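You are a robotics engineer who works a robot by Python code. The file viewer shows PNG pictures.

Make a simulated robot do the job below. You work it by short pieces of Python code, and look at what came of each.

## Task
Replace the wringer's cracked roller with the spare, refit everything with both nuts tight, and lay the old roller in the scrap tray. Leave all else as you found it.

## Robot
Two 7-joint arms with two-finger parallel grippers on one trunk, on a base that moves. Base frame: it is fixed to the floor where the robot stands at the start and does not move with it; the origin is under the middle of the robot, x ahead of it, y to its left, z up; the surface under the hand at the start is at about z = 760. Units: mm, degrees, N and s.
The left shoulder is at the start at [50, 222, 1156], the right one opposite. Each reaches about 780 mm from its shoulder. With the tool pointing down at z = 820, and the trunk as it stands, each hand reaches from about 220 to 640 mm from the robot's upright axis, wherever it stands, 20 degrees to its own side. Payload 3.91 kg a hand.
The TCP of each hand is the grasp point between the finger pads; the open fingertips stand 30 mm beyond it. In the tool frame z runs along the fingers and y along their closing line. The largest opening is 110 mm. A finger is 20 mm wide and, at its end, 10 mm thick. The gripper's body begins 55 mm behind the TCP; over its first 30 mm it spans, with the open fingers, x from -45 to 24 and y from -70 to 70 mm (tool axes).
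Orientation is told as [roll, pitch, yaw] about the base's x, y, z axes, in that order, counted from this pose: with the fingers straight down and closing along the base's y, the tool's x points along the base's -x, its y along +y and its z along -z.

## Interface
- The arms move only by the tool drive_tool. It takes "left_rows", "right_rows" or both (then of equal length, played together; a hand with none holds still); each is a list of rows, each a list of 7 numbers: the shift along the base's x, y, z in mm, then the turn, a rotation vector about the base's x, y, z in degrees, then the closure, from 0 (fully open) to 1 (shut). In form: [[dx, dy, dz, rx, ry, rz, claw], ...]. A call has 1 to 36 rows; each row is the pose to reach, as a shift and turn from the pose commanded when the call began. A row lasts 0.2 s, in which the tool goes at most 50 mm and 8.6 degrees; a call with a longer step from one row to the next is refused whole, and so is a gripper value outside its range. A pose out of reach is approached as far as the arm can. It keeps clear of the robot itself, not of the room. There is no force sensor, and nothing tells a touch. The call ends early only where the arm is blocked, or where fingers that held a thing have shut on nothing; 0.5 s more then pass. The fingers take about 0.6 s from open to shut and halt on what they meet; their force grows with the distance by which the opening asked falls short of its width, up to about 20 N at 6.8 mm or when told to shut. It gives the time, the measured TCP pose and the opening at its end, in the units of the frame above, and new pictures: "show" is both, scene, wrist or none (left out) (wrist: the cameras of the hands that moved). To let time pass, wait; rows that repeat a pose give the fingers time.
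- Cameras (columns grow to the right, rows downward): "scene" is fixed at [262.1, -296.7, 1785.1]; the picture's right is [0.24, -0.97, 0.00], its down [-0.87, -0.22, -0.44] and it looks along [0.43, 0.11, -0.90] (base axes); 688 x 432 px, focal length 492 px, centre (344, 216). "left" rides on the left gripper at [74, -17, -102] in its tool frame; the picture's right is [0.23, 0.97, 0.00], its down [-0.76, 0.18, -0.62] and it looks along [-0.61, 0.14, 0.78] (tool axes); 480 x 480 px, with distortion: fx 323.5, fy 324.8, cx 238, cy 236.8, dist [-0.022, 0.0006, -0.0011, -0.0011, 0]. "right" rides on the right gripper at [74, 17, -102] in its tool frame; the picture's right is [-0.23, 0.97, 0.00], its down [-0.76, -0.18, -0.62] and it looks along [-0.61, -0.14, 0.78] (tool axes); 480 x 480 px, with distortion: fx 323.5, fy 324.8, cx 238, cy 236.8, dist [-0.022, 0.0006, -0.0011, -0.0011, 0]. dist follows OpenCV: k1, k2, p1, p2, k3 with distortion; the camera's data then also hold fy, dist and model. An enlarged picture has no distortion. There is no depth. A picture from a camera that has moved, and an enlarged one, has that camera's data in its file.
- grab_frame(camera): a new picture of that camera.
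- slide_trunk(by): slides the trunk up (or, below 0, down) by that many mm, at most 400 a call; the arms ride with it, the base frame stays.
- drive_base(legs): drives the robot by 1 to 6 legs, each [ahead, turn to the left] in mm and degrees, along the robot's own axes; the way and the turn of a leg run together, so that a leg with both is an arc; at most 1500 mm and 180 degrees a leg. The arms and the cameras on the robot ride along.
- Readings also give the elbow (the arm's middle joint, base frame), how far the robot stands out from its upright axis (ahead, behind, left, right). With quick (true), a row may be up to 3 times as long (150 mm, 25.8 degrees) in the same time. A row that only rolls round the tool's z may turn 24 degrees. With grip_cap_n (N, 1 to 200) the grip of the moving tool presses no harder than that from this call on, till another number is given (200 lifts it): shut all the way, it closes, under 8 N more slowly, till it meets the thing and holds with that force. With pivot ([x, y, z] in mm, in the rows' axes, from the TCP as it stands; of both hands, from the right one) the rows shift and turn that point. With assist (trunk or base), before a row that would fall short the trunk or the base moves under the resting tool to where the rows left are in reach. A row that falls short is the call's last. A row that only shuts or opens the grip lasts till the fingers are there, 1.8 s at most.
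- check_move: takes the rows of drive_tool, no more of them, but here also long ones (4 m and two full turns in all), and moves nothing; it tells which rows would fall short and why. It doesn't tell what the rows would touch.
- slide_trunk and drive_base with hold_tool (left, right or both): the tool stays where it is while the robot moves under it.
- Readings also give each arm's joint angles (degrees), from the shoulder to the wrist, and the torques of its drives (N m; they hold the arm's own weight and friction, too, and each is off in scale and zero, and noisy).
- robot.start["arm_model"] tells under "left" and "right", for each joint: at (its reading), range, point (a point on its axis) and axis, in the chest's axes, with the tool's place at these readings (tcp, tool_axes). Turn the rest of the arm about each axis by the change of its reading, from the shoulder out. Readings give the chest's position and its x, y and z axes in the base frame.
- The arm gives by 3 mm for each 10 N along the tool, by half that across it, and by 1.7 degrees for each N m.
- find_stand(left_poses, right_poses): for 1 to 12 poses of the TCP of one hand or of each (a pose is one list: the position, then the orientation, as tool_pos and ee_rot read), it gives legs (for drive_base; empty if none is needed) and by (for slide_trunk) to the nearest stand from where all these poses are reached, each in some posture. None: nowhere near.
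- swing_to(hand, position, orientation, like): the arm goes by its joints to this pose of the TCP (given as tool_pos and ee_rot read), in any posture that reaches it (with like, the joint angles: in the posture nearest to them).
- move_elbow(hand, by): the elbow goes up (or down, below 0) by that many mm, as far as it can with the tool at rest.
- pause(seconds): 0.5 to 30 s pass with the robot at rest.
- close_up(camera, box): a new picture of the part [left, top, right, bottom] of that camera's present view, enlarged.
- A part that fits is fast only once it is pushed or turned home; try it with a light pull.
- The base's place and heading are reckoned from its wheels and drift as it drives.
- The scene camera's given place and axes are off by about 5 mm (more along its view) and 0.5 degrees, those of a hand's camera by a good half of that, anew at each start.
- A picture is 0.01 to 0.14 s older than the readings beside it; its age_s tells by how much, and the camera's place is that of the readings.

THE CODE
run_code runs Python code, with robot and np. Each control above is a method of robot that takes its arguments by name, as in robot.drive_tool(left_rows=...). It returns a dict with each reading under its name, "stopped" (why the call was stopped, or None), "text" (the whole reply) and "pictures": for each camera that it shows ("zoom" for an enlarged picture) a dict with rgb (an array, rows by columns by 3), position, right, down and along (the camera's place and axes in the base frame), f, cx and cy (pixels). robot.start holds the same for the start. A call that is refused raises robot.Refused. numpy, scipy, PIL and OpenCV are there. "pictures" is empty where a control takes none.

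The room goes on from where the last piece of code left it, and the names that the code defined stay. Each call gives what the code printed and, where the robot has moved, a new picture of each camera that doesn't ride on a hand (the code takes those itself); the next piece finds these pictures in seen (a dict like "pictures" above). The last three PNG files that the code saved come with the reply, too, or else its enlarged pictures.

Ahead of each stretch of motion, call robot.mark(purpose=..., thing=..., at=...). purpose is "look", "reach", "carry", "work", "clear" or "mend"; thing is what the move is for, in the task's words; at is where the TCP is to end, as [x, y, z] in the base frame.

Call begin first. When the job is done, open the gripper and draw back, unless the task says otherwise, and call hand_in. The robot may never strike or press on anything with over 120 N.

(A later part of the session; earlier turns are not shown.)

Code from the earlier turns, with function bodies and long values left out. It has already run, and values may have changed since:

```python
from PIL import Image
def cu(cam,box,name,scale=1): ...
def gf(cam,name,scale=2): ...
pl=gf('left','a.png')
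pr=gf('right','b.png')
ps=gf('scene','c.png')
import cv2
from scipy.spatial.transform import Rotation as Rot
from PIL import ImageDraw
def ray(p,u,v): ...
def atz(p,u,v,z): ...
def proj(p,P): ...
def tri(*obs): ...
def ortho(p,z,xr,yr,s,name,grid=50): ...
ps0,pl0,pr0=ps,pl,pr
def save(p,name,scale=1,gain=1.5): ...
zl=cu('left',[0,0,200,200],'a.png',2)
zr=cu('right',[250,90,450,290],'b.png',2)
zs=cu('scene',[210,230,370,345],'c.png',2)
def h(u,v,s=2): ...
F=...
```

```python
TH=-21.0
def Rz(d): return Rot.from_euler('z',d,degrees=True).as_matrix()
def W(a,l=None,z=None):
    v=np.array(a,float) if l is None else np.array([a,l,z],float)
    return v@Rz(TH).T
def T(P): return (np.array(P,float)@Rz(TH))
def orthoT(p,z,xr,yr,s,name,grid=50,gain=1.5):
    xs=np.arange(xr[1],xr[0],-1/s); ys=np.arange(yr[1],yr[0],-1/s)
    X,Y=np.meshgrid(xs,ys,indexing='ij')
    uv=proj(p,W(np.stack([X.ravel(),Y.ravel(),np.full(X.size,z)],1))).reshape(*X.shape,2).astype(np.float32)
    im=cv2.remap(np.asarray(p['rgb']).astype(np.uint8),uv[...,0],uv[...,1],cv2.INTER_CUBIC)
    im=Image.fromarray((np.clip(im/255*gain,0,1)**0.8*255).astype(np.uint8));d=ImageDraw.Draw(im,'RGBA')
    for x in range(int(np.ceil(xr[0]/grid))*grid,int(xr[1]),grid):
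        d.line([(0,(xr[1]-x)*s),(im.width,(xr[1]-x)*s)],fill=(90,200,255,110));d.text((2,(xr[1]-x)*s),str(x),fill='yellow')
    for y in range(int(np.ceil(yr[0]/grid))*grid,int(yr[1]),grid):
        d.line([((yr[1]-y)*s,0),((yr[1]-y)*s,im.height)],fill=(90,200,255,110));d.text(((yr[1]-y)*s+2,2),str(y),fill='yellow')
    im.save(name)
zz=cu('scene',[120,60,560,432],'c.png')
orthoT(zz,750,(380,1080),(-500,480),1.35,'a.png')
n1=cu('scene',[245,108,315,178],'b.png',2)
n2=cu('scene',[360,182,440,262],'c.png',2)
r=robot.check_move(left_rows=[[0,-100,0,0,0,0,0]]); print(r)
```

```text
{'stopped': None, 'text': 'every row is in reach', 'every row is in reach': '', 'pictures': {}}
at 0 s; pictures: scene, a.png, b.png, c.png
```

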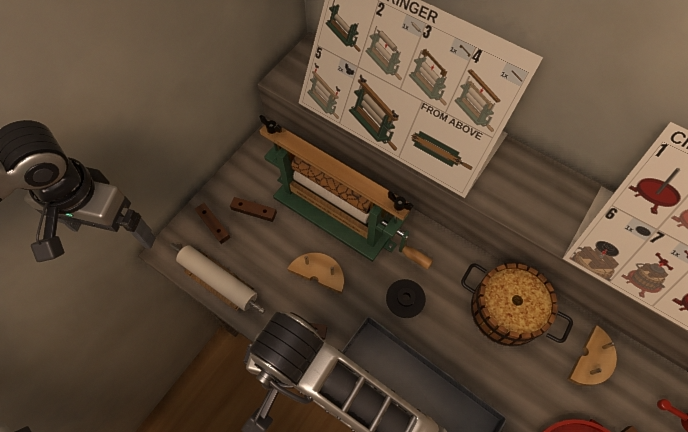

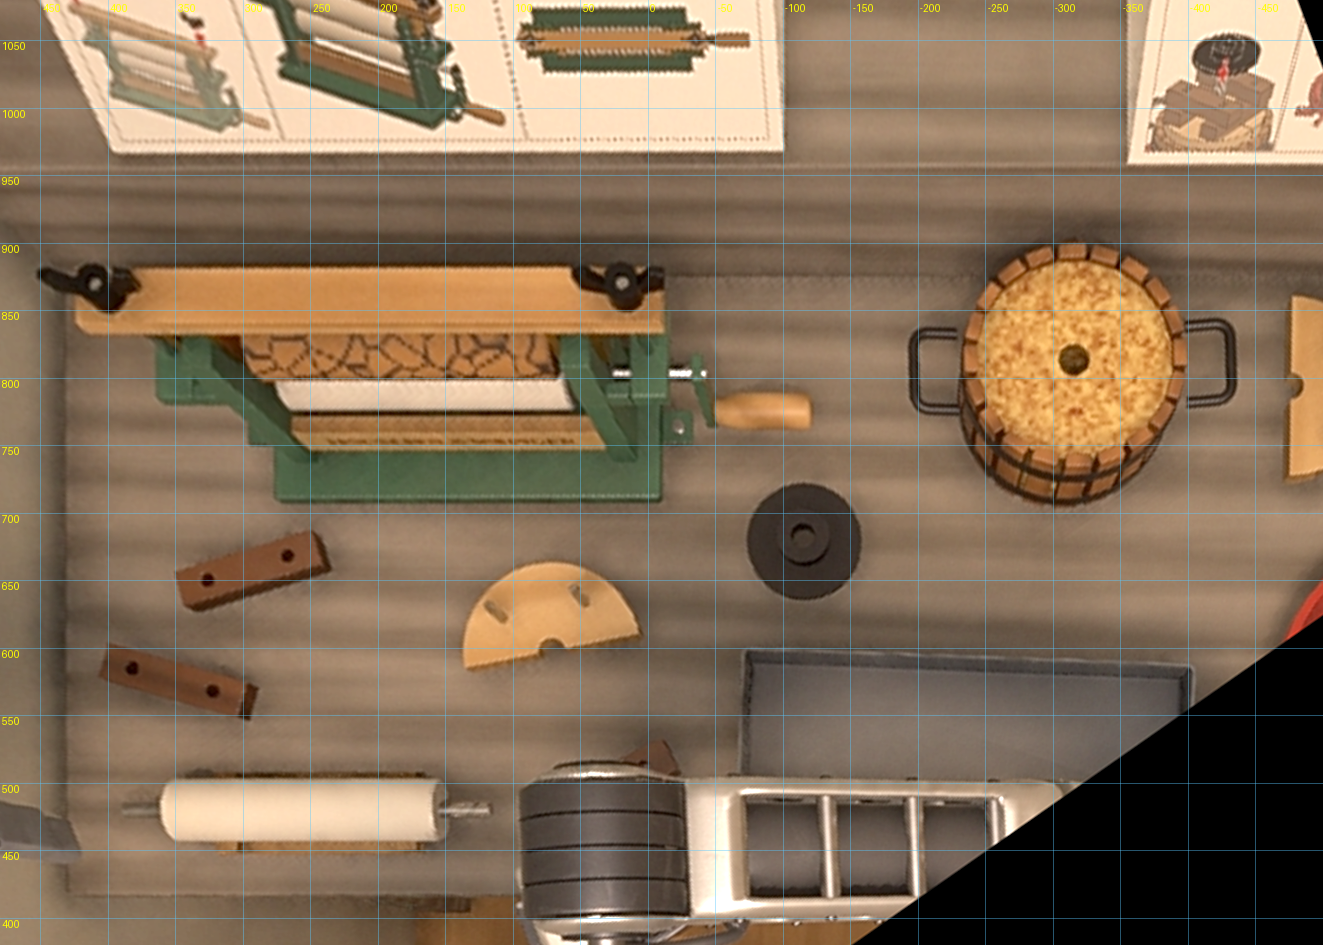

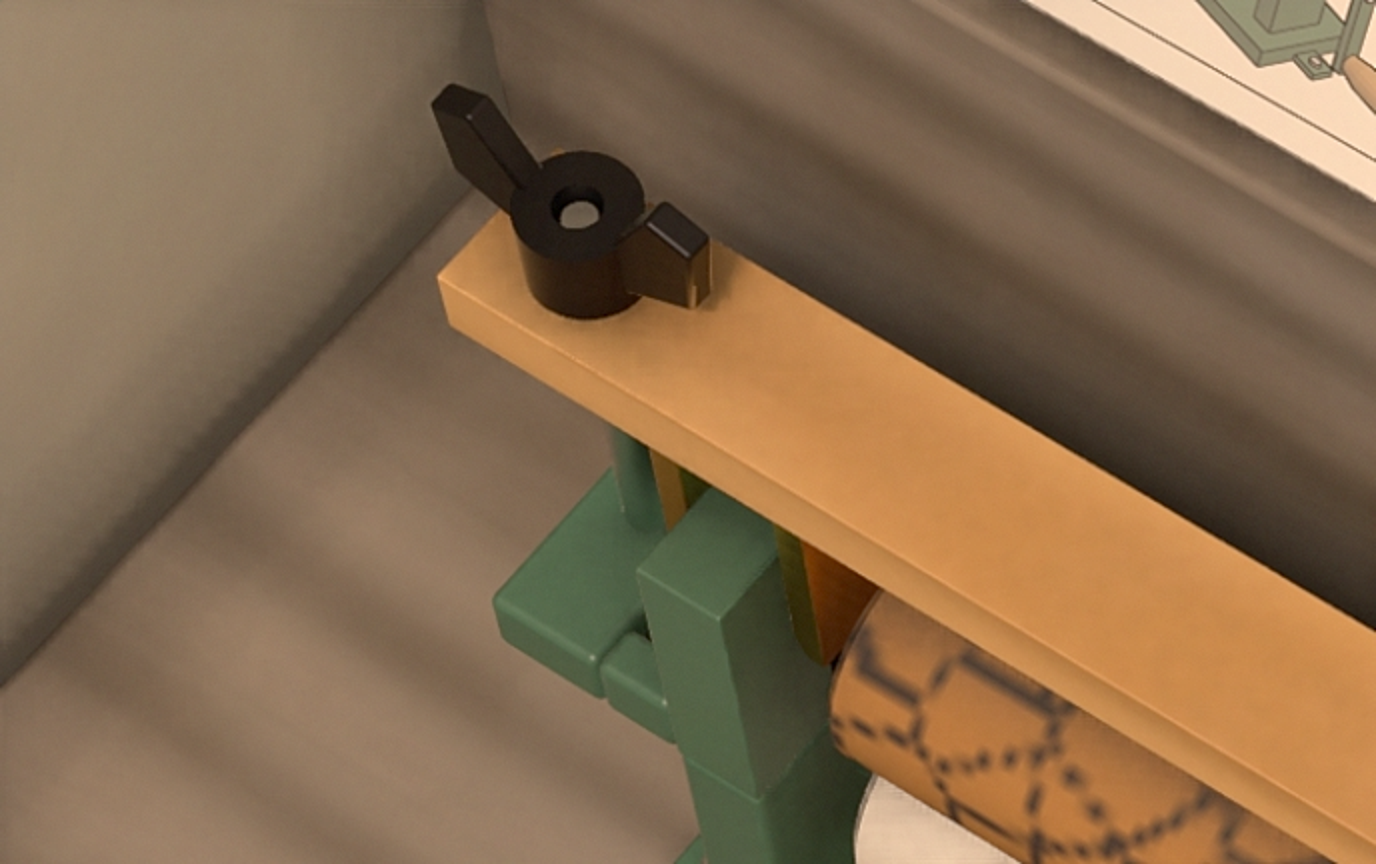

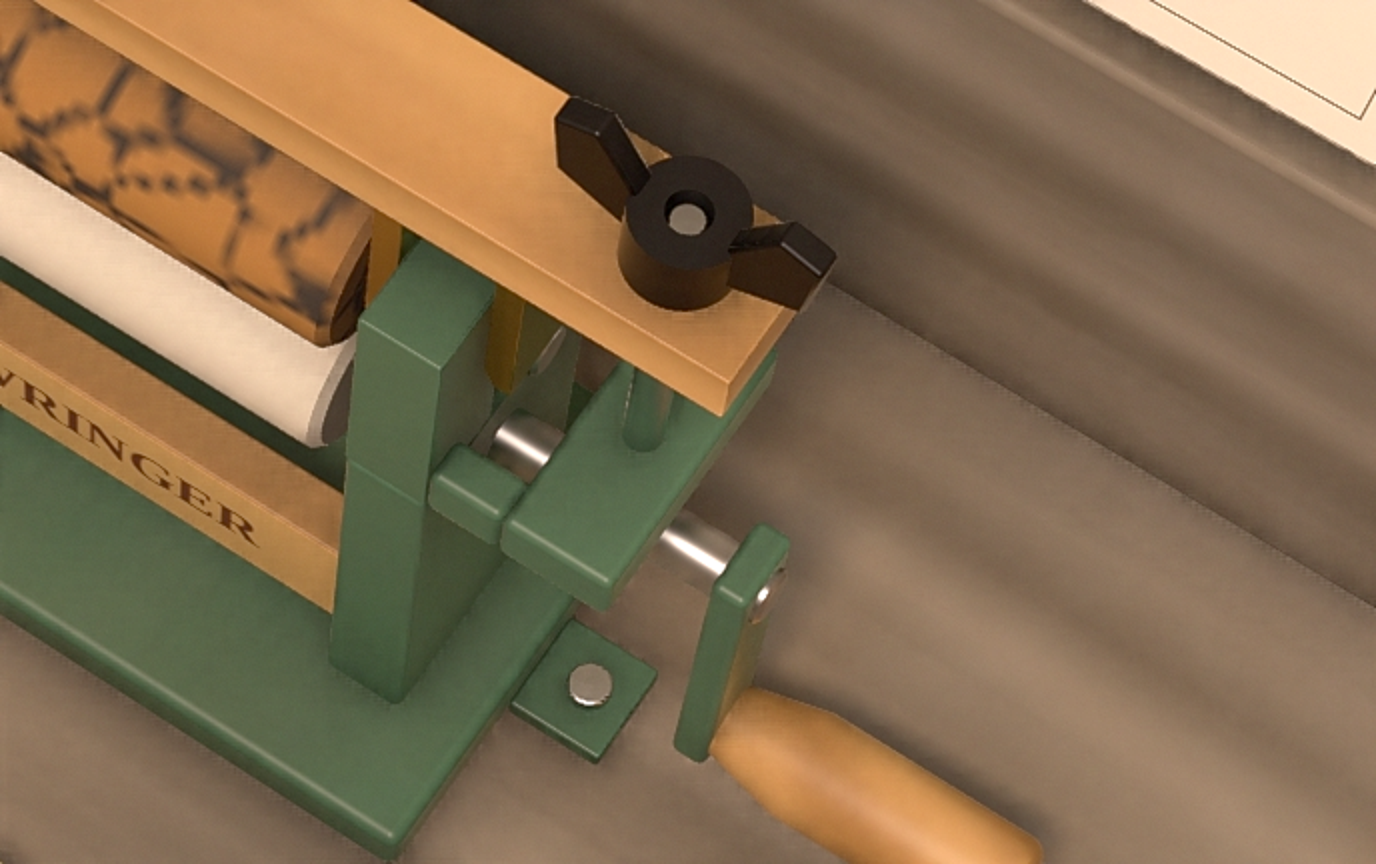

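```python
AM=robot.start['arm_model']
R0=np.diag([-1.,1,-1])
def Rof(rpy): return Rot.from_euler('xyz',rpy,degrees=True).as_matrix()@R0
def rpy(R): return Rot.from_matrix(R@R0).as_euler('xyz',degrees=True)
def fk(hand,q):
    m=AM[hand]; R=np.eye(3); t=np.zeros(3); pts=[];axs=[]
    for i in range(7):
        p=np.array(m['point'][i]);a=np.array(m['axis'][i]);a=a/np.linalg.norm(a)
        pts.append(R@p+t);axs.append(R@a)
        Ri=Rot.from_rotvec(a*np.radians(q[i]-m['at'][i])).as_matrix()
        t=R@(p-Ri@p)+t;R=R@Ri
    return R@np.array(m['tcp'])+t,R@np.array(m['tool_axes']).T,np.array(pts),np.array(axs)
def jac(hand,q):
    p,R,pts,axs=fk(hand,q)
    return np.vstack([np.cross(axs,p-pts).T/1000,axs.T])
def ik(hand,q,P,R,n=30):
    q=np.array(q,float);rg=np.array(AM[hand]['range'])
    for _ in range(n):
        p,Rc,_,_=fk(hand,q)
        e=np.r_[(P-p)/1000,Rot.from_matrix(R@Rc.T).as_rotvec()]
        if np.abs(e).max()<1e-5:break
        J=jac(hand,q);q=np.clip(q+np.degrees(J.T@np.linalg.solve(J@J.T+1e-5*np.eye(6),e)),rg[:,0],rg[:,1])
    return q,np.linalg.norm(e[:3])*1000
S=dict(robot.start); LOG=[]
CMD={}
def resync(hands=('left','right')):
    for hd in hands:
        CMD[hd]=[np.array(S[hd+'_tool_pos'],float),Rof(S[hd+'_ee_rot']),CMD[hd][2] if hd in CMD else 0.0]
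resync()
def upd(r):
    S.update({k:v for k,v in r.items() if k!='pictures'}); LOG.append({k:v for k,v in r.items() if k not in('pictures','text')})
def RT(yaw,roll=0,pitch=0):  # orientation in bench axes: yaw about z first, then lean about bench a (roll) and l (pitch)
    return Rz(TH)@Rot.from_euler('xy',[roll,pitch],degrees=True).as_matrix()@Rz(yaw)@R0
def rep(hands=('left','right')):
    print('t',S['t'],'stopped',S['stopped'],'chest',S['chest position'])
    for hd in hands:
        P=np.array(S[hd+'_tool_pos']);R=Rof(S[hd+'_ee_rot'])
        print(hd,'T',T(P).round(1),'rpyT',rpy(Rz(-TH)@R).round(1),'err',T(P-CMD[hd][0]).round(1),T(np.degrees(Rot.from_matrix(R@CMD[hd][1].T).as_rotvec())).round(2),'w',S[hd+'_width'],'elbT',T(S[hd+'_elbow']).round())
        print('   q',S[hd+'_joint angles'],'tau',S[hd+'_joint torques'])
def rows_of(hd,poses):
    P0,Rc,_=CMD[hd]
    return [[*map(float,P-P0),*map(float,np.degrees(Rot.from_matrix(R@Rc.T).as_rotvec())),float(np.clip(c,0,1))] for P,R,c in poses]
def play(left=None,right=None,check=False,quiet=False,**kw):
    d={k:list(v) for k,v in (('left',left),('right',right)) if v}
    n=max(len(v) for v in d.values())
    for v in d.values(): v+= [v[-1]]*(n-len(v))
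    if check:
        idx=np.unique(np.linspace(0,n-1,min(n,36)).round().astype(int))
        r=robot.check_move(**{k+'_rows':rows_of(k,[v[i] for i in idx]) for k,v in d.items()}); print(n,'rows:',r['text']); return r
    for i in range(0,n,36):
        r=robot.drive_tool(**{k+'_rows':rows_of(k,v[i:i+36]) for k,v in d.items()},**kw); upd(r)
        for k,v in d.items(): CMD[k]=list(v[i:i+36][-1])
        if r['stopped']:
            print('STOPPED',r['text']); break
    if not quiet: rep(tuple(d))
    return r
def cl(w): return 1-w/110
def sim(hd,poses,stand=None,q=None):
    # stand=(a,l,heading in bench axes)
    if stand is None: C=np.array(S['chest position']);A=np.array(S['chest axes']).T
    else: C=W(stand[0],stand[1],1156);A=Rz(TH+stand[2])
    q=S[hd+'_joint angles'] if q is None else q; out=[]
    for P,R,*_ in poses:
        p0,Ra,_,_=fk(hd,q); Pt=A.T@(P-C);Rt=A.T@R
        rv=Rot.from_matrix(Rt@Ra.T).as_rotvec(); n=int(max(np.linalg.norm(Pt-p0)/20,np.linalg.norm(rv)/0.1))+1
        for s in np.linspace(0,1,n+1)[1:]:
            q,e=ik(hd,q,p0+(Pt-p0)*s,Rot.from_rotvec(rv*s).as_matrix()@Ra)
        out.append((q.round(),round(e,1),T(A@fk(hd,q)[2][3]+C).round()))
    return out
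for st in [(240,-80,10),(250,-110,8)]:
    print(st)
    for o in sim('left',[(W(762,287,1040),RT(-96)),(W(762,287,976),RT(-96)),(W(620,190,785),RT(-90)),(W(762,133,940),RT(-90)),(W(545,-235,790),RT(-90)),(W(478,244,790),RT(-90))],st):print(o)
    for o in sim('right',[(W(700,-100,1080),RT(-120)),(W(762,-22,976),RT(-276)),(W(640,-50,785),RT(-270)),(W(762,120,960),RT(-270,25)),(W(740,-250,1020),RT(-270,25))],st):print(o)
```

```text
(240, -80, 10)
(array([ 115.,   28., -128.,   56.,  122.,  -83.,  -87.]), np.float64(0.0), array([ 476.,  315., 1257.]))
(array([ 109.,   29., -129.,   59.,  120.,  -75.,  -86.]), np.float64(0.0), array([ 483.,  319., 1231.]))
(array([ 101.,   29., -144.,   98.,   96.,  -41.,  -38.]), np.float64(0.0), array([ 487.,  326., 1192.]))
(array([ 106.,   15., -127.,   66.,  120.,  -68.,  -59.]), np.float64(0.0), array([ 519.,  256., 1227.]))
(array([  67.,  -23., -106.,   66.,   73.,  -77.,   -3.]), np.float64(28.2), array([ 513.,   58., 1046.]))
(array([  85.,   68., -125.,  126.,   62.,  -60.,  -34.]), np.float64(0.0), array([ 326.,  435., 1133.]))
(array([ 87.,  25., -64.,  93., -92., 114.,  17.]), np.float64(0.0), array([ 620., -350., 1151.]))
(array([  78.,    8.,  -66.,   67., -110.,  105.,  159.]), np.float64(0.0), array([ 620., -264., 1100.]))
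(array([  54.,   20.,  -78.,   93., -124.,   90.,  170.]), np.float64(0.0), array([ 571., -330.,  989.]))
(array([  74.,   -6.,  -60.,   51., -110.,   81.,  149.]), np.float64(0.0), array([ 600., -194., 1082.]))
(array([ 59.,  54., -41.,  98., -87.,  97., 137.]), np.float64(0.0), array([ 532., -493., 1076.]))
(250, -110, 8)
(array([ 117.,   35., -130.,   60.,  121.,  -82.,  -89.]), np.float64(0.0), array([ 475.,  305., 1259.]))
(array([ 111.,   36., -131.,   62.,  119.,  -74.,  -88.]), np.float64(0.0), array([ 482.,  310., 1234.]))
(array([ 103.,   37., -147.,  101.,   92.,  -41.,  -40.]), np.float64(0.0), array([ 484.,  320., 1193.]))
(array([ 109.,   23., -129.,   73.,  118.,  -67.,  -60.]), np.float64(0.0), array([ 522.,  254., 1235.]))
(array([  83.,  -23., -120.,   78.,   90.,  -62.,    5.]), np.float64(5.0), array([ 549.,   23., 1115.]))
(array([ 103.,   73., -147.,  126.,   63.,  -53.,  -38.]), np.float64(0.0), array([ 326.,  410., 1161.]))
(array([ 88.,  18., -66.,  89., -92., 114.,  18.]), np.float64(0.0), array([ 627., -355., 1155.]))
(array([  79.,    0.,  -67.,   60., -111.,  103.,  159.]), np.float64(0.0), array([ 619., -265., 1106.]))
(array([  55.,   12.,  -81.,   87., -124.,   90.,  171.]), np.float64(0.0), array([ 577., -331.,  989.]))
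(array([  76.,  -15.,  -61.,   40., -110.,   78.,  146.]), np.float64(0.0), array([ 591., -190., 1098.]))
(array([ 61.,  48., -42.,  99., -90.,  98., 142.]), np.float64(0.0), array([ 548., -507., 1068.]))
at 0 s; pictures: none, as the robot has not moved
```

```python
orthoT(pr0,753,(380,760),(-520,300),1.6,'a.png')
orthoT(pl0,753,(380,820),(0,480),2,'b.png')
def swivel(hd,q,deg):
    q=np.array(q,float);P,R,_,_=fk(hd,q)
    for _ in range(int(abs(deg))):
        J=jac(hd,q);n=np.linalg.svd(J)[2][-1]
        e0=fk(hd,q)[2][3];e1=fk(hd,q+n)[2][3]
        pts=fk(hd,q)[2];ax=pts[5]-pts[1];ax/=np.linalg.norm(ax);r=e0-pts[1];r-=ax*(r@ax)
        d=np.degrees(np.cross(ax,r)@(e1-e0)/(r@r))
        q,_=ik(hd,q+n*np.sign(deg)/d,P,R)
    return q
for st in [(240,-80,10),(240,-70,5),(220,-60,10)]:
    print(st)
    q=sim('left',[(W(762,287,1040),RT(-96))],st)[0][0]
    q=swivel('left',q,-60)
    for o in sim('left',[(W(762,287,1040),RT(-96)),(W(762,287,976),RT(-96)),(W(620,190,785),RT(-90)),(W(762,133,940),RT(-90)),(W(555,110,815),RT(-90)),(W(478,244,790),RT(-90))],st,q):print(o)
    for o in sim('right',[(W(700,-100,1080),RT(-120)),(W(762,-22,976),RT(-276)),(W(640,-50,785),RT(-270)),(W(762,120,960),RT(-270,25)),(W(450,-250,785),RT(-270,25)),(W(762,130,890),RT(-270,25)),(W(545,-235,790),RT(-270,25))],st):print(o)
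```

```text
(240, -80, 10)
(array([  84.,   29.,  -59.,   56.,   69., -110.,  -84.]), np.float64(0.0), array([ 491.,  323., 1138.]))
(array([  77.,   31.,  -60.,   59.,   68., -104.,  -84.]), np.float64(0.0), array([ 483.,  328., 1106.]))
(array([ 46.,  42., -65.,  98.,  58., -87., -50.]), np.float64(0.0), array([388., 360., 999.]))
(array([  72.,   17.,  -62.,   66.,   64., -103.,  -58.]), np.float64(0.0), array([ 512.,  266., 1075.]))
(array([ 44.,  39., -68., 117.,  55., -96., -31.]), np.float64(0.0), array([391., 347., 985.]))
(array([ 32.,  70., -65., 126.,  57., -76., -45.]), np.float64(0.0), array([ 271.,  429., 1060.]))
(array([ 87.,  25., -64.,  93., -92., 114.,  17.]), np.float64(0.0), array([ 620., -350., 1151.]))
(array([  78.,    8.,  -66.,   67., -110.,  105.,  159.]), np.float64(0.0), array([ 620., -264., 1100.]))
(array([  54.,   20.,  -78.,   93., -124.,   90.,  170.]), np.float64(0.0), array([ 571., -330.,  989.]))
(array([  74.,   -6.,  -60.,   51., -110.,   81.,  149.]), np.float64(0.0), array([ 600., -194., 1082.]))
(array([  11.,   82.,  -71.,  140., -139.,   39.,  166.]), np.float64(0.0), array([ 396., -575., 1100.]))
(array([  68.,   -9.,  -61.,   43., -114.,   73.,  144.]), np.float64(0.0), array([ 585., -178., 1055.]))
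(array([  21.,   73.,  -61.,  128., -116.,   50.,  150.]), np.float64(0.0), array([ 422., -557., 1061.]))
(240, -70, 5)
(array([  80.,   38.,  -55.,   65.,   70., -112.,  -80.]), np.float64(0.0), array([ 499.,  345., 1126.]))
(array([  73.,   39.,  -56.,   68.,   68., -105.,  -79.]), np.float64(0.0), array([ 489.,  350., 1097.]))
(array([ 42.,  48., -62., 103.,  58., -87., -46.]), np.float64(0.0), array([ 401.,  376., 1002.]))
(array([  69.,   24.,  -59.,   74.,   65., -105.,  -54.]), np.float64(0.0), array([ 524.,  284., 1066.]))
(array([ 40.,  43., -65., 121.,  54., -96., -27.]), np.float64(0.0), array([408., 358., 986.]))
(array([ 26.,  76., -64., 129.,  56., -72., -39.]), np.float64(0.0), array([ 294.,  443., 1079.]))
(array([ 88.,  20., -65.,  88., -93., 114.,  13.]), np.float64(0.0), array([ 602., -345., 1154.]))
(array([  78.,    2.,  -66.,   61., -112.,  104.,  155.]), np.float64(0.0), array([ 601., -253., 1104.]))
(array([  54.,   15.,  -79.,   89., -125.,   90.,  165.]), np.float64(0.0), array([ 552., -325.,  987.]))
(array([  75.,  -13.,  -60.,   43., -110.,   80.,  144.]), np.float64(0.0), array([ 580., -181., 1091.]))
(array([  14.,   79.,  -68.,  138., -130.,   43.,  156.]), np.float64(0.0), array([ 359., -572., 1085.]))
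(array([  70.,  -17.,  -60.,   34., -114.,   73.,  137.]), np.float64(0.0), array([ 564., -160., 1067.]))
(array([  23.,   67.,  -59.,  125., -113.,   56.,  144.]), np.float64(0.0), array([ 393., -548., 1039.]))
(220, -60, 10)
(array([  86.,   24.,  -60.,   49.,   68., -108.,  -86.]), np.float64(0.0), array([ 487.,  319., 1147.]))
(array([  79.,   25.,  -61.,   52.,   67., -102.,  -85.]), np.float64(0.0), array([ 481.,  324., 1114.]))
(array([ 48.,  37., -66.,  94.,  58., -88., -50.]), np.float64(0.0), array([390., 363., 996.]))
(array([  74.,   11.,  -63.,   57.,   64., -101.,  -60.]), np.float64(0.0), array([ 506.,  258., 1085.]))
(array([ 46.,  34., -69., 112.,  55., -97., -31.]), np.float64(0.0), array([393., 348., 983.]))
(array([ 35.,  64., -66., 123.,  57., -80., -43.]), np.float64(0.0), array([ 275.,  439., 1042.]))
(array([ 87.,  27., -64.,  90., -93., 115.,  11.]), np.float64(0.0), array([ 597., -342., 1150.]))
(array([  77.,   10.,  -64.,   64., -112.,  105.,  155.]), np.float64(0.0), array([ 600., -252., 1100.]))
(array([  52.,   22.,  -75.,   91., -124.,   90.,  165.]), np.float64(0.0), array([ 548., -323.,  988.]))
(array([  74.,   -4.,  -58.,   48., -110.,   81.,  145.]), np.float64(0.0), array([ 583., -182., 1084.]))
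(array([   8.,   86.,  -64.,  137., -129.,   36.,  157.]), np.float64(0.0), array([ 373., -558., 1116.]))
(array([  68.,   -8.,  -59.,   40., -114.,   74.,  139.]), np.float64(0.0), array([ 569., -164., 1057.]))
(array([  17.,   74.,  -54.,  124., -109.,   50.,  142.]), np.float64(0.0), array([ 396., -540., 1065.]))
at 0 s; pictures: a.png, b.png
```

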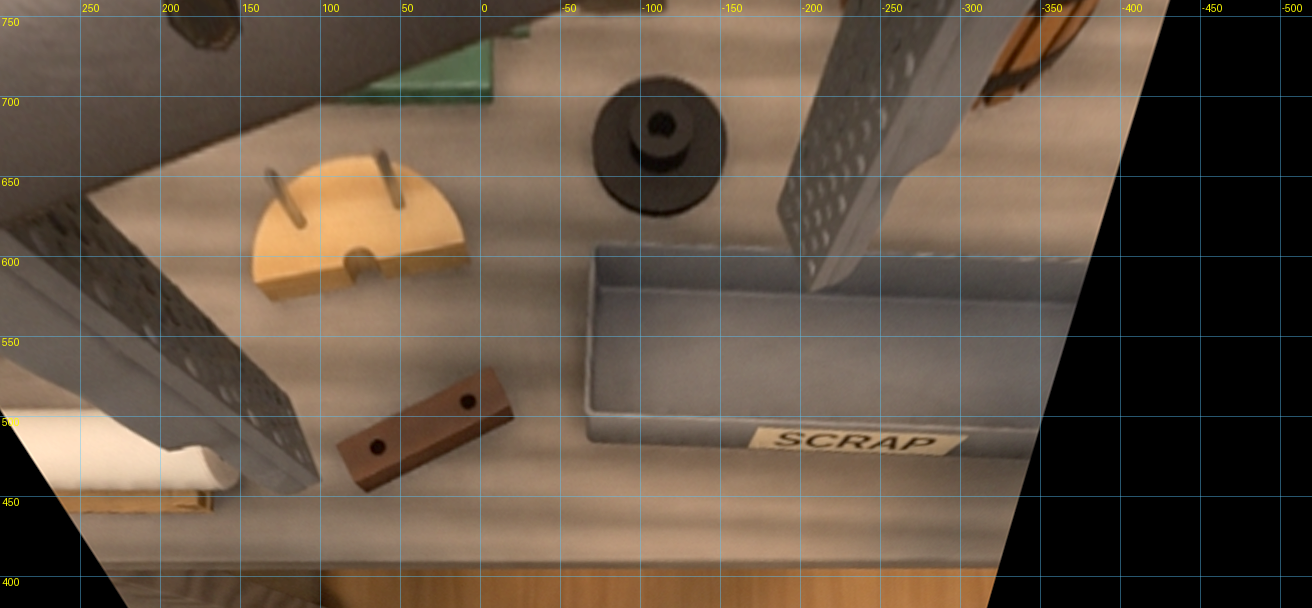

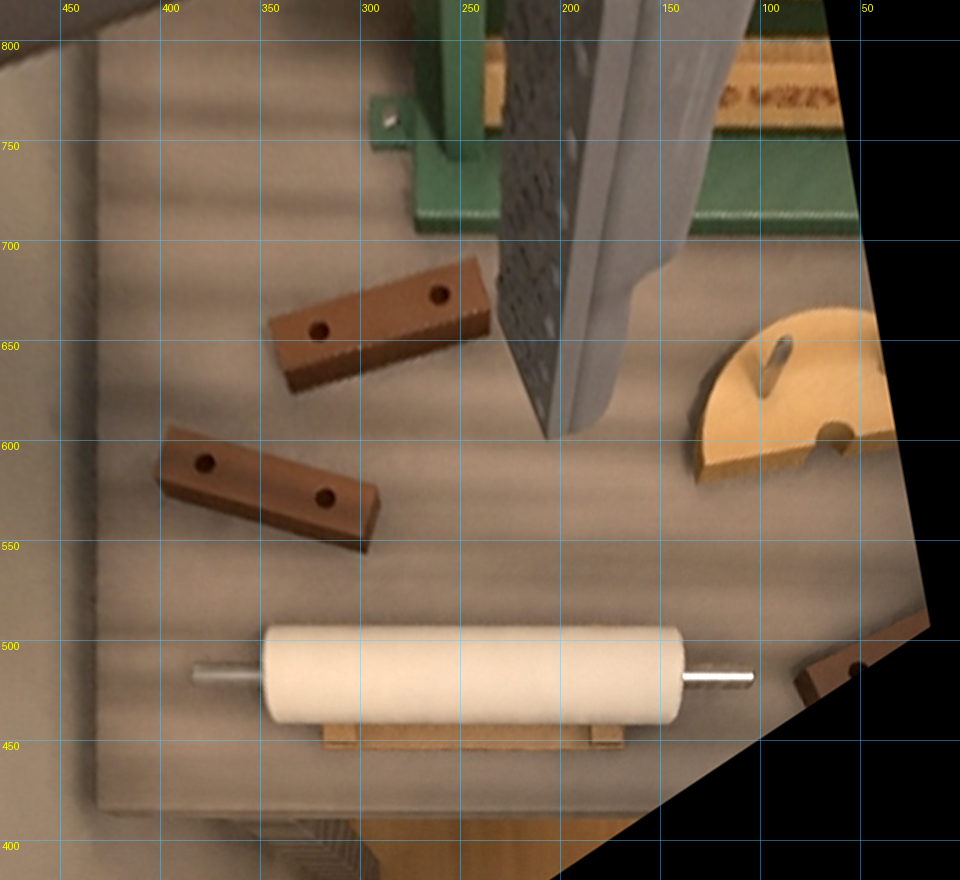

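```python
from scipy.ndimage import gaussian_filter1d
def path(wps,v=38,w=7.5,n=None,smooth=0.35,ramp=2.0):
    """wps: list of [a,l,z,yaw,roll,pitch,claw] in bench axes. v mm/row, w deg/row at most."""
    X=np.array(wps,float); d=np.diff(X,axis=0)
    vs=np.broadcast_to(np.array(v,float),(len(d),))
    c=np.maximum.reduce([np.linalg.norm(d[:,:3],axis=1)/vs,np.linalg.norm(d[:,3:6],axis=1)/w,np.abs(d[:,6])/0.35,np.full(len(d),1e-3)])
    s=np.r_[0,np.cumsum(c)]; L=s[-1]; ds=0.02; g=np.linspace(0,L,int(L/ds)+2)
    Y=np.stack([np.interp(g,s,X[:,k]) for k in range(7)],1)
    if smooth and len(X)>2:
        m=int(4*smooth/ds)+1; Y=gaussian_filter1d(np.pad(Y,((m,m),(0,0)),mode='reflect',reflect_type='odd'),smooth/ds,axis=0)[m:-m]
    rp=min(ramp,L); N=n or max(1,int(np.ceil(L+rp))); rp=min(rp,N/2) if n is None else min(max(rp,N*0.2),N/2,max(N-L,0.01))
    tt=np.linspace(0,N,N*50+1); vel=np.minimum(1,np.minimum(tt,N-tt)/max(rp,1e-3))+1e-9; u=np.r_[0,np.cumsum((vel[1:]+vel[:-1])/2)]; u=u/u[-1]*L
    return np.stack([np.interp(u[50::50],g,Y[:,k]) for k in range(7)],1)
def toposes(Y): return [(W(y[:3]),RT(*y[3:6]),y[6]) for y in Y]
CUR={}
def setcur(hd,yaw_near):
    P,R,c=CMD[hd]; yw,ro,pi=Rot.from_matrix(Rz(-TH)@R@R0).as_euler('zxy',degrees=True)
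    yw+=360*np.round((yaw_near-yw)/360); CUR[hd]=np.array([*T(P),yw,ro,pi,c])
setcur('left',21);setcur('right',21)
def go(left=None,right=None,v=38,w=7.5,check=False,smooth=0.35,ramp=2.0,n=None,**kw):
    d={k:[CUR[k]]+[np.array(x,float) for x in wp] for k,wp in (('left',left),('right',right)) if wp is not None}
    vv=lambda k: v[k] if isinstance(v,dict) else v
    Y={k:path(x,vv(k),w,n,smooth,ramp) for k,x in d.items()}; N=max(len(y) for y in Y.values())
    Y={k:(Y[k] if len(Y[k])==N else path(x,vv(k),w,N,smooth,ramp)) for k,x in d.items()}
    if check=='sim':
        for k,y in Y.items():
            o=sim(k,toposes(y)); print(k,'max elbow l',max(x[2][1] for x in o),'end',o[-1])
    r=play(**{k:toposes(y) for k,y in Y.items()},check=bool(check),**kw)
    if not check:
        for k,y in Y.items(): CUR[k]=y[-1].copy()
    return r
def at(hd,**k):
    x=CUR[hd].copy()
    for nm,i in dict(a=0,l=1,z=2,yaw=3,roll=4,pitch=5,c=6).items():
        if nm in k:x[i]=k[nm]
        if 'd'+nm in k:x[i]+=k['d'+nm]
    return x
def mark(purpose,thing,x): robot.mark(purpose=purpose,thing=thing,at=[float(round(t,1)) for t in W(x[:3])])
print(CUR)
tr=at('right',da=25,dl=15,dz=15,yaw=-50,c=cl(90)); tl=at('left',dl=-15,yaw=-25,c=cl(90))
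mark('reach','nuts',tr)
go(left=[tl],right=[tr],w=20,check='sim')
try:
    go(left=[tl],right=[tr],w=20)
except robot.Refused as e:
    print('refused',e); go(left=[tl],right=[tr])
pr1=gf('right','a.png'); pl1=gf('left','b.png')
```

```text
{'left': array([ 3.96549931e+02,  2.85150350e+02,  1.12490000e+03,  2.11000293e+01,
       -9.32953473e-02, -3.59997126e-02,  0.00000000e+00]), 'right': array([ 397.54703249,  -67.08783019, 1051.8       ,   21.        ,
          0.        ,    0.        ,    0.        ])}
left max elbow l 376.0 end (array([ 136.,   19., -129.,   85.,  136.,  -79.,   -1.]), np.float64(0.0), array([ 131.,  376., 1355.]))
right max elbow l -312.0 end (array([ 81.,  48., -58., 117., -84., 115., -41.]), np.float64(0.0), array([ 397., -312., 1133.]))
6 rows: every row is in reach
refused row 2 steps farther than a row can; nothing moved
STOPPED t: 3.2
left_tool_pos: [473.3, 115.4, 1130.7]
left_ee_rot: [0.7, -0.3, -14.6]
left_width: 99.1
left_joint angles: [136.8, 18.5, -129.4, 83.3, 135.7, -80.0, 30.2]
left_joint torques: [4.56, 6.7, 9.26, -2.6, 0.49, 0.08, 0.03]
left_elbow: [254.2, 300.7, 1358.0]
right_tool_pos: [359.4, -201.0, 1056.9]
right_ee_rot: [-0.2, 0.0, -22.4]
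right_width: 98.8
right_joint angles: [88.8, 53.8, -69.5, 121.6, -80.1, 107.0, -88.5]
right_joint torques: [9.95, 2.36, 3.4, 1.29, 0.08, 0.01, -0.06]
right_elbow: [241.5, -450.9, 1161.3]
left joints allow a turn about the tool's z of: [210.0, -150.0]
right joints allow a turn about the tool's z of: [260.0, -80.0]
trunk travel left (down, up): [-398.0, 84.0]
robot x, y, heading: [-1.2, -2.6, 0.2]
stands out: [520.0, 293.0, 376.0, 516.0]
chest position: [2.1, 1.6, 1156.6]
chest axes: [[1.0, 0.0001, -0.0011], [-0.0001, 1.0, -0.001], [0.0011, 0.001, 1.0]]
stopped in row 6 (left hand): the arm was blocked; the commanded pose is now the measured one
t 3.2 stopped stopped in row 6 (left hand): the arm was blocked; the commanded pose is now the measured one chest [2.1, 1.6, 1156.6]
left T [ 400.5  277.4 1130.7] rpyT [ 0.7 -0.3  6.4] err [4.  7.2 5.8] [ 0.73 -0.35 31.4 ] w 99.1 elbT [ 130.  372. 1358.]
   q [136.8, 18.5, -129.4, 83.3, 135.7, -80.0, 30.2] tau [4.56, 6.7, 9.26, -2.6, 0.49, 0.08, 0.03]
right T [ 407.6  -58.9 1056.9] rpyT [-0.2  0.  -1.4] err [-15.   -6.8  -9.9] [-0.19  0.09 48.6 ] w 98.8 elbT [ 387. -334. 1161.]
   q [88.8, 53.8, -69.5, 121.6, -80.1, 107.0, -88.5] tau [9.95, 2.36, 3.4, 1.29, 0.08, 0.01, -0.06]
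at 3 s; pictures: scene, a.png, b.png
```

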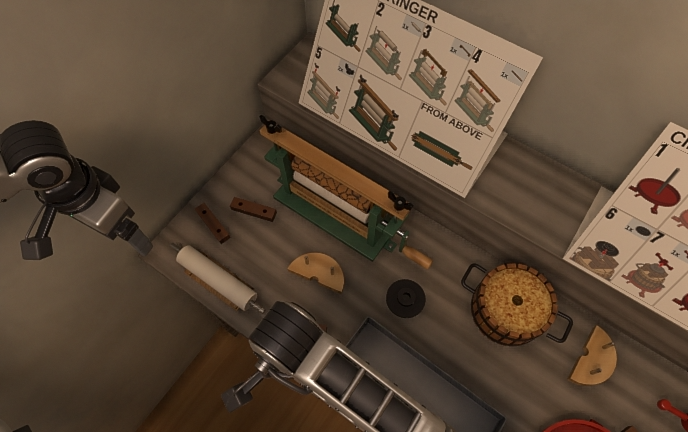

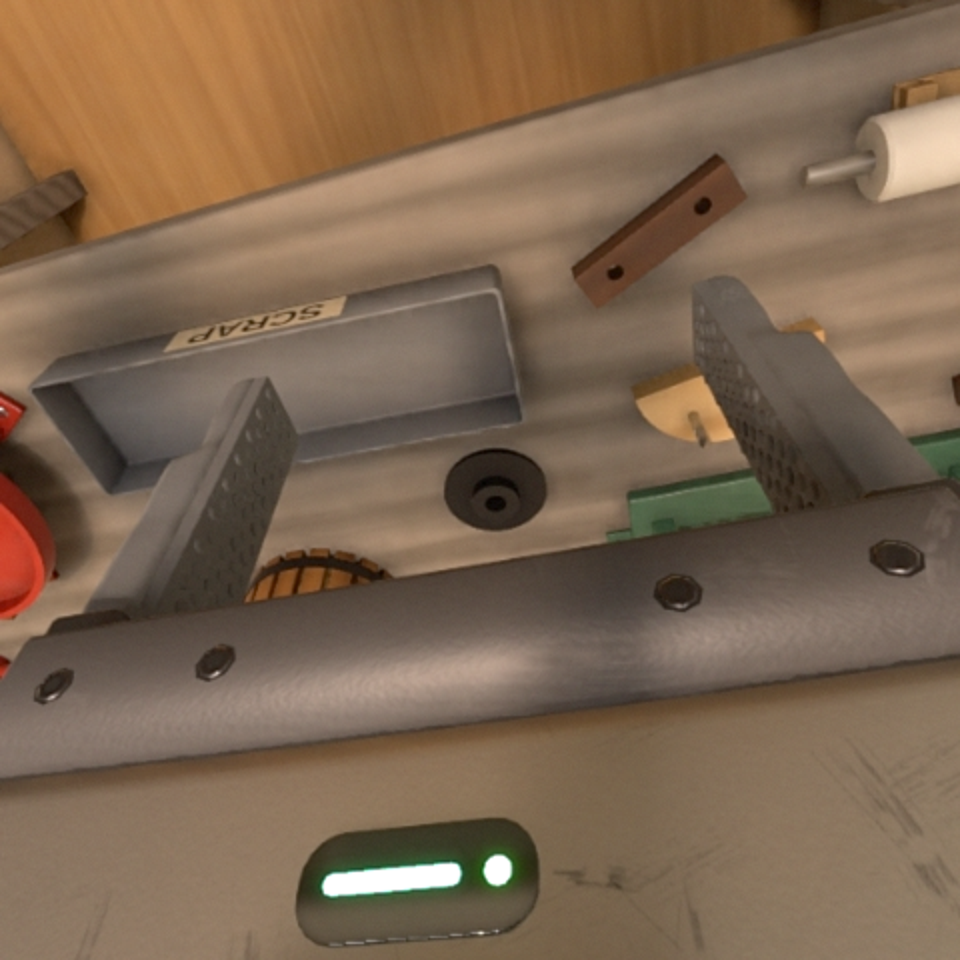

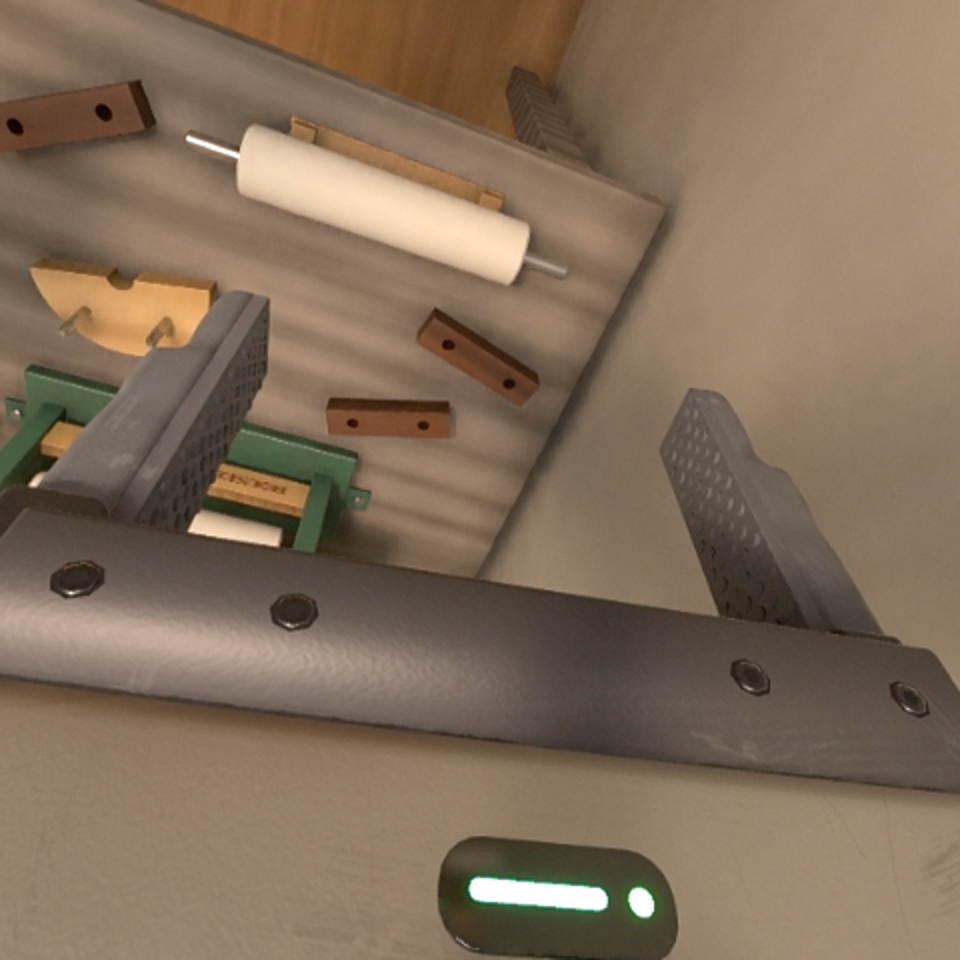

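```python
mark('mend','left elbow off the wall',T(S['left_tool_pos']))
r=robot.move_elbow(hand='left',by=20); upd(r); resync(); rep(); print(S['robot x, y, heading'],S['stands out'])
print('right wall',[T(atz(pr1,*h(*q),0)).round() for q in [(0,128),(35,178),(78,240),(72,170),(87,195)]])
print('press',[T(atz(pr1,*h(*q),z)).round() for *q,z in [(25,408,755),(55,555,820),(0,617,820),(0,475,820)]])
```

```text
t 3.7 stopped stopped (left hand): the arm was blocked; the commanded pose is now the measured one chest [0.8, 0.4, 1156.7]
left T [ 400.4  276.  1132.6] rpyT [ 1.2 -0.3  6.2] err [0. 0. 0.] [0. 0. 0.] w 99.1 elbT [ 131.  377. 1356.]
   q [136.3, 18.4, -128.6, 82.9, 135.1, -80.8, 30.3] tau [12.75, 1.1, 4.73, -3.38, -0.01, 0.0, -0.01]
right T [ 406.3  -62.5 1056.9] rpyT [-0.2 -0.1 -1.4] err [0. 0. 0.] [0. 0. 0.] w 98.8 elbT [ 388. -334. 1158.]
   q [88.9, 53.9, -69.5, 121.7, -80.1, 107.1, -88.4] tau [10.66, -0.18, 3.28, 0.7, 0.03, -0.09, -0.1]
[-0.9, -2.3, 0.2] [519.0, 293.0, 375.0, 517.0]
right wall [array([ 339., -846.,    0.]), array([ 420., -840.,    0.]), array([ 531., -833.,    0.]), array([ 426., -771.,    0.]), array([ 468., -770.,    0.])]
press [array([ 500., -432.,  755.]), array([ 591., -435.,  820.]), array([ 643., -527.,  820.]), array([ 515., -422.,  820.])]
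at 4 s; pictures: scene
```

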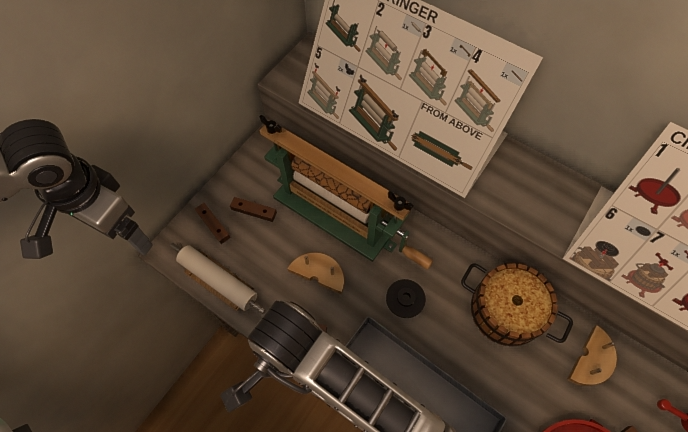

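```python
def stand(): 
    x,y,hd=S['robot x, y, heading']; return (*T([x,y,0])[:2].round(1),round(hd-TH,1))
mark('reach','nuts',T(Rz(-46)@np.array(S['right_tool_pos'])))
r=robot.drive_base(legs=[[0,-46]]); upd(r); resync(); rep(); print(stand(),S['stands out'])
setcur('left',-40);setcur('right',-47)
pr2=gf('right','a.png'); pl2=gf('left','b.png')
print({k:v for k,v in r['pictures']['scene'].items() if k!='rgb'})
```

```text
t 6.3 stopped None chest [0.8, 0.4, 1156.6]
left T [ 477.1  -86.8 1132.5] rpyT [  0.9  -0.6 -38.6] err [0. 0. 0.] [0. 0. 0.] w 99.1 elbT [ 357.  174. 1356.]
   q [136.4, 18.7, -128.4, 83.1, 135.0, -80.5, 30.4] tau [12.05, 1.03, 4.68, -3.66, 0.0, 0.01, -0.05]
right T [ 245.4 -329.1 1056.6] rpyT [ -0.2  -0.1 -46.2] err [0. 0. 0.] [0. 0. 0.] w 98.8 elbT [  38. -507. 1162.]
   q [88.8, 53.8, -69.5, 121.6, -80.1, 107.1, -88.4] tau [10.37, -0.2, 3.09, 0.72, 0.01, -0.04, -0.07]
(np.float64(3.1), np.float64(3.7), -23.5) [519.0, 293.0, 376.0, 517.0]
{'position': array([ 262.1, -296.7, 1785.1]), 'right': array([ 0.2418, -0.9703,  0.    ]), 'down': array([-0.8721, -0.2173, -0.4383]), 'along': array([ 0.4253,  0.106 , -0.8988]), 'f': 492.5, 'cx': 344.0, 'cy': 216.0, 'age_s': 0.074}
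at 6 s; pictures: scene, a.png, b.png
```

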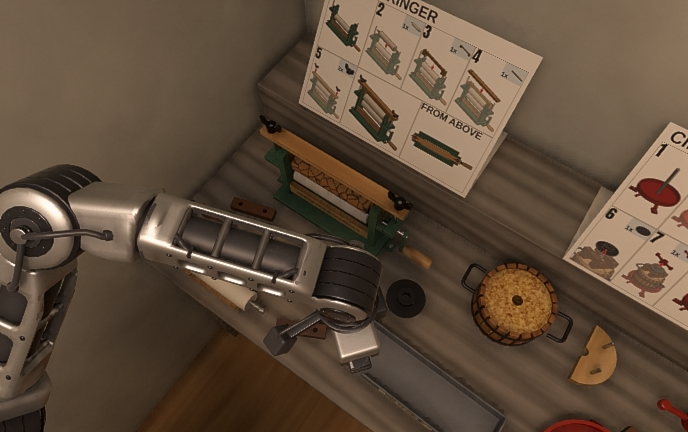

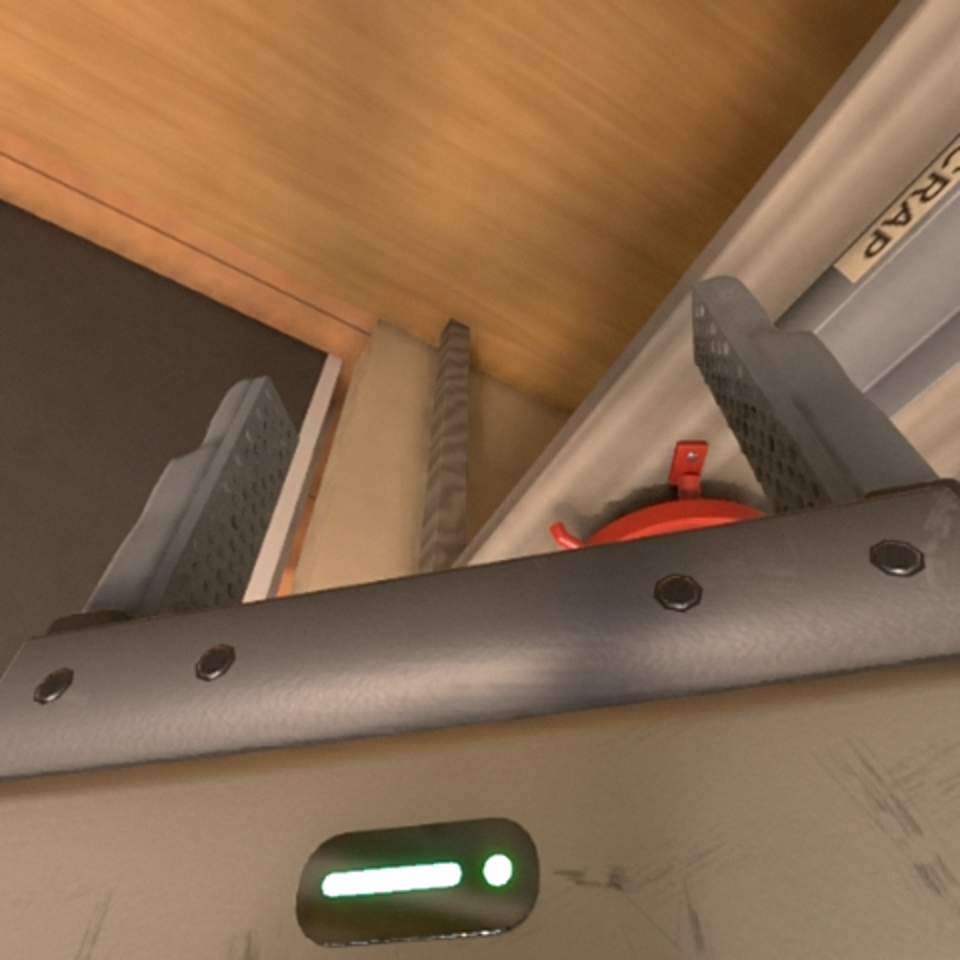

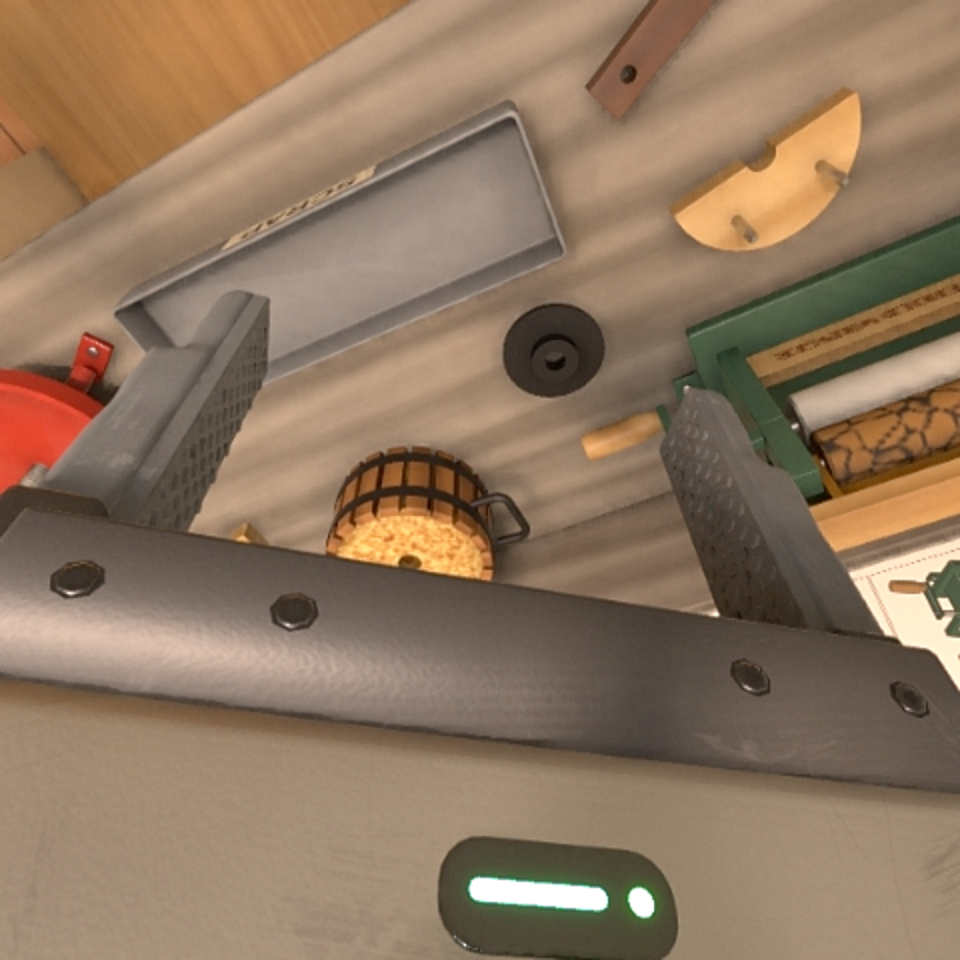

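```python
def play(left=None,right=None,check=False,quiet=False,**kw):
    d={k:list(v) for k,v in (('left',left),('right',right)) if v}
    n=max(len(v) for v in d.values())
    for v in d.values(): v+= [v[-1]]*(n-len(v))
    if check:
        idx=np.unique(np.linspace(0,n-1,min(n,36)).round().astype(int))
        r=robot.check_move(**{k+'_rows':rows_of(k,[v[i] for i in idx]) for k,v in d.items()}); print(n,'rows:',r['text']); return r
    for i in range(0,n,36):
        r=robot.drive_tool(**{k+'_rows':rows_of(k,v[i:i+36]) for k,v in d.items()},**kw); upd(r)
        for k,v in d.items(): CMD[k]=list(v[i:i+36][-1])
        if r['stopped']:
            print('STOPPED',r['text']); rep(); raise RuntimeError('stopped')
    if not quiet: rep(tuple(d))
    return r
tr=at('right',da=50,dl=0,dz=35,yaw=-215,roll=0,pitch=0,c=cl(80)); tl=at('left',da=35,dl=25,dz=-45,yaw=-133,roll=0,pitch=0,c=cl(80))
mark('reach','nuts',tr)
go(left=[tl],right=[tr],w=8.3,check='sim')
go(left=[tl],right=[tr],w=8.3)
pr3=gf('right','a.png'); pl3=gf('left','b.png'); cu('scene',[600,140,688,290],'c.png',2)
```

```text
left max elbow l 204.0 end (array([ 123.,   28., -117.,   83.,  119.,  -85.,  -62.]), np.float64(0.0), array([ 400.,  204., 1295.]))
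right max elbow l -494.0 end (array([100.,  46., -78., 108., -77., 106.,  76.]), np.float64(0.0), array([  73., -494., 1200.]))
23 rows: every row is in reach
t 11.2 stopped None chest [0.8, 0.3, 1156.7]
left T [ 513.1  -62.9 1088. ] rpyT [ 0.00e+00 -1.00e-01 -1.33e+02] err [ 1.  -1.1  0.5] [-0.07  0.07 -0.  ] w 81.1 elbT [ 404.  204. 1283.]
   q [119.5, 29.2, -111.8, 82.7, 116.1, -87.4, -61.3] tau [13.65, -0.88, 5.84, -1.99, -0.06, 0.03, 0.02]
right T [ 294.8 -328.  1091.2] rpyT [  0.   -0.2 145.1] err [-0.6  1.1 -0.4] [0.11 0.16 0.1 ] w 81.0 elbT [  70. -494. 1212.]
   q [103.7, 46.4, -82.8, 107.9, -75.2, 103.2, 75.0] tau [12.06, -1.05, 3.32, 0.31, 0.0, -0.08, -0.08]
at 11 s; pictures: scene, a.png, b.png, c.png
```

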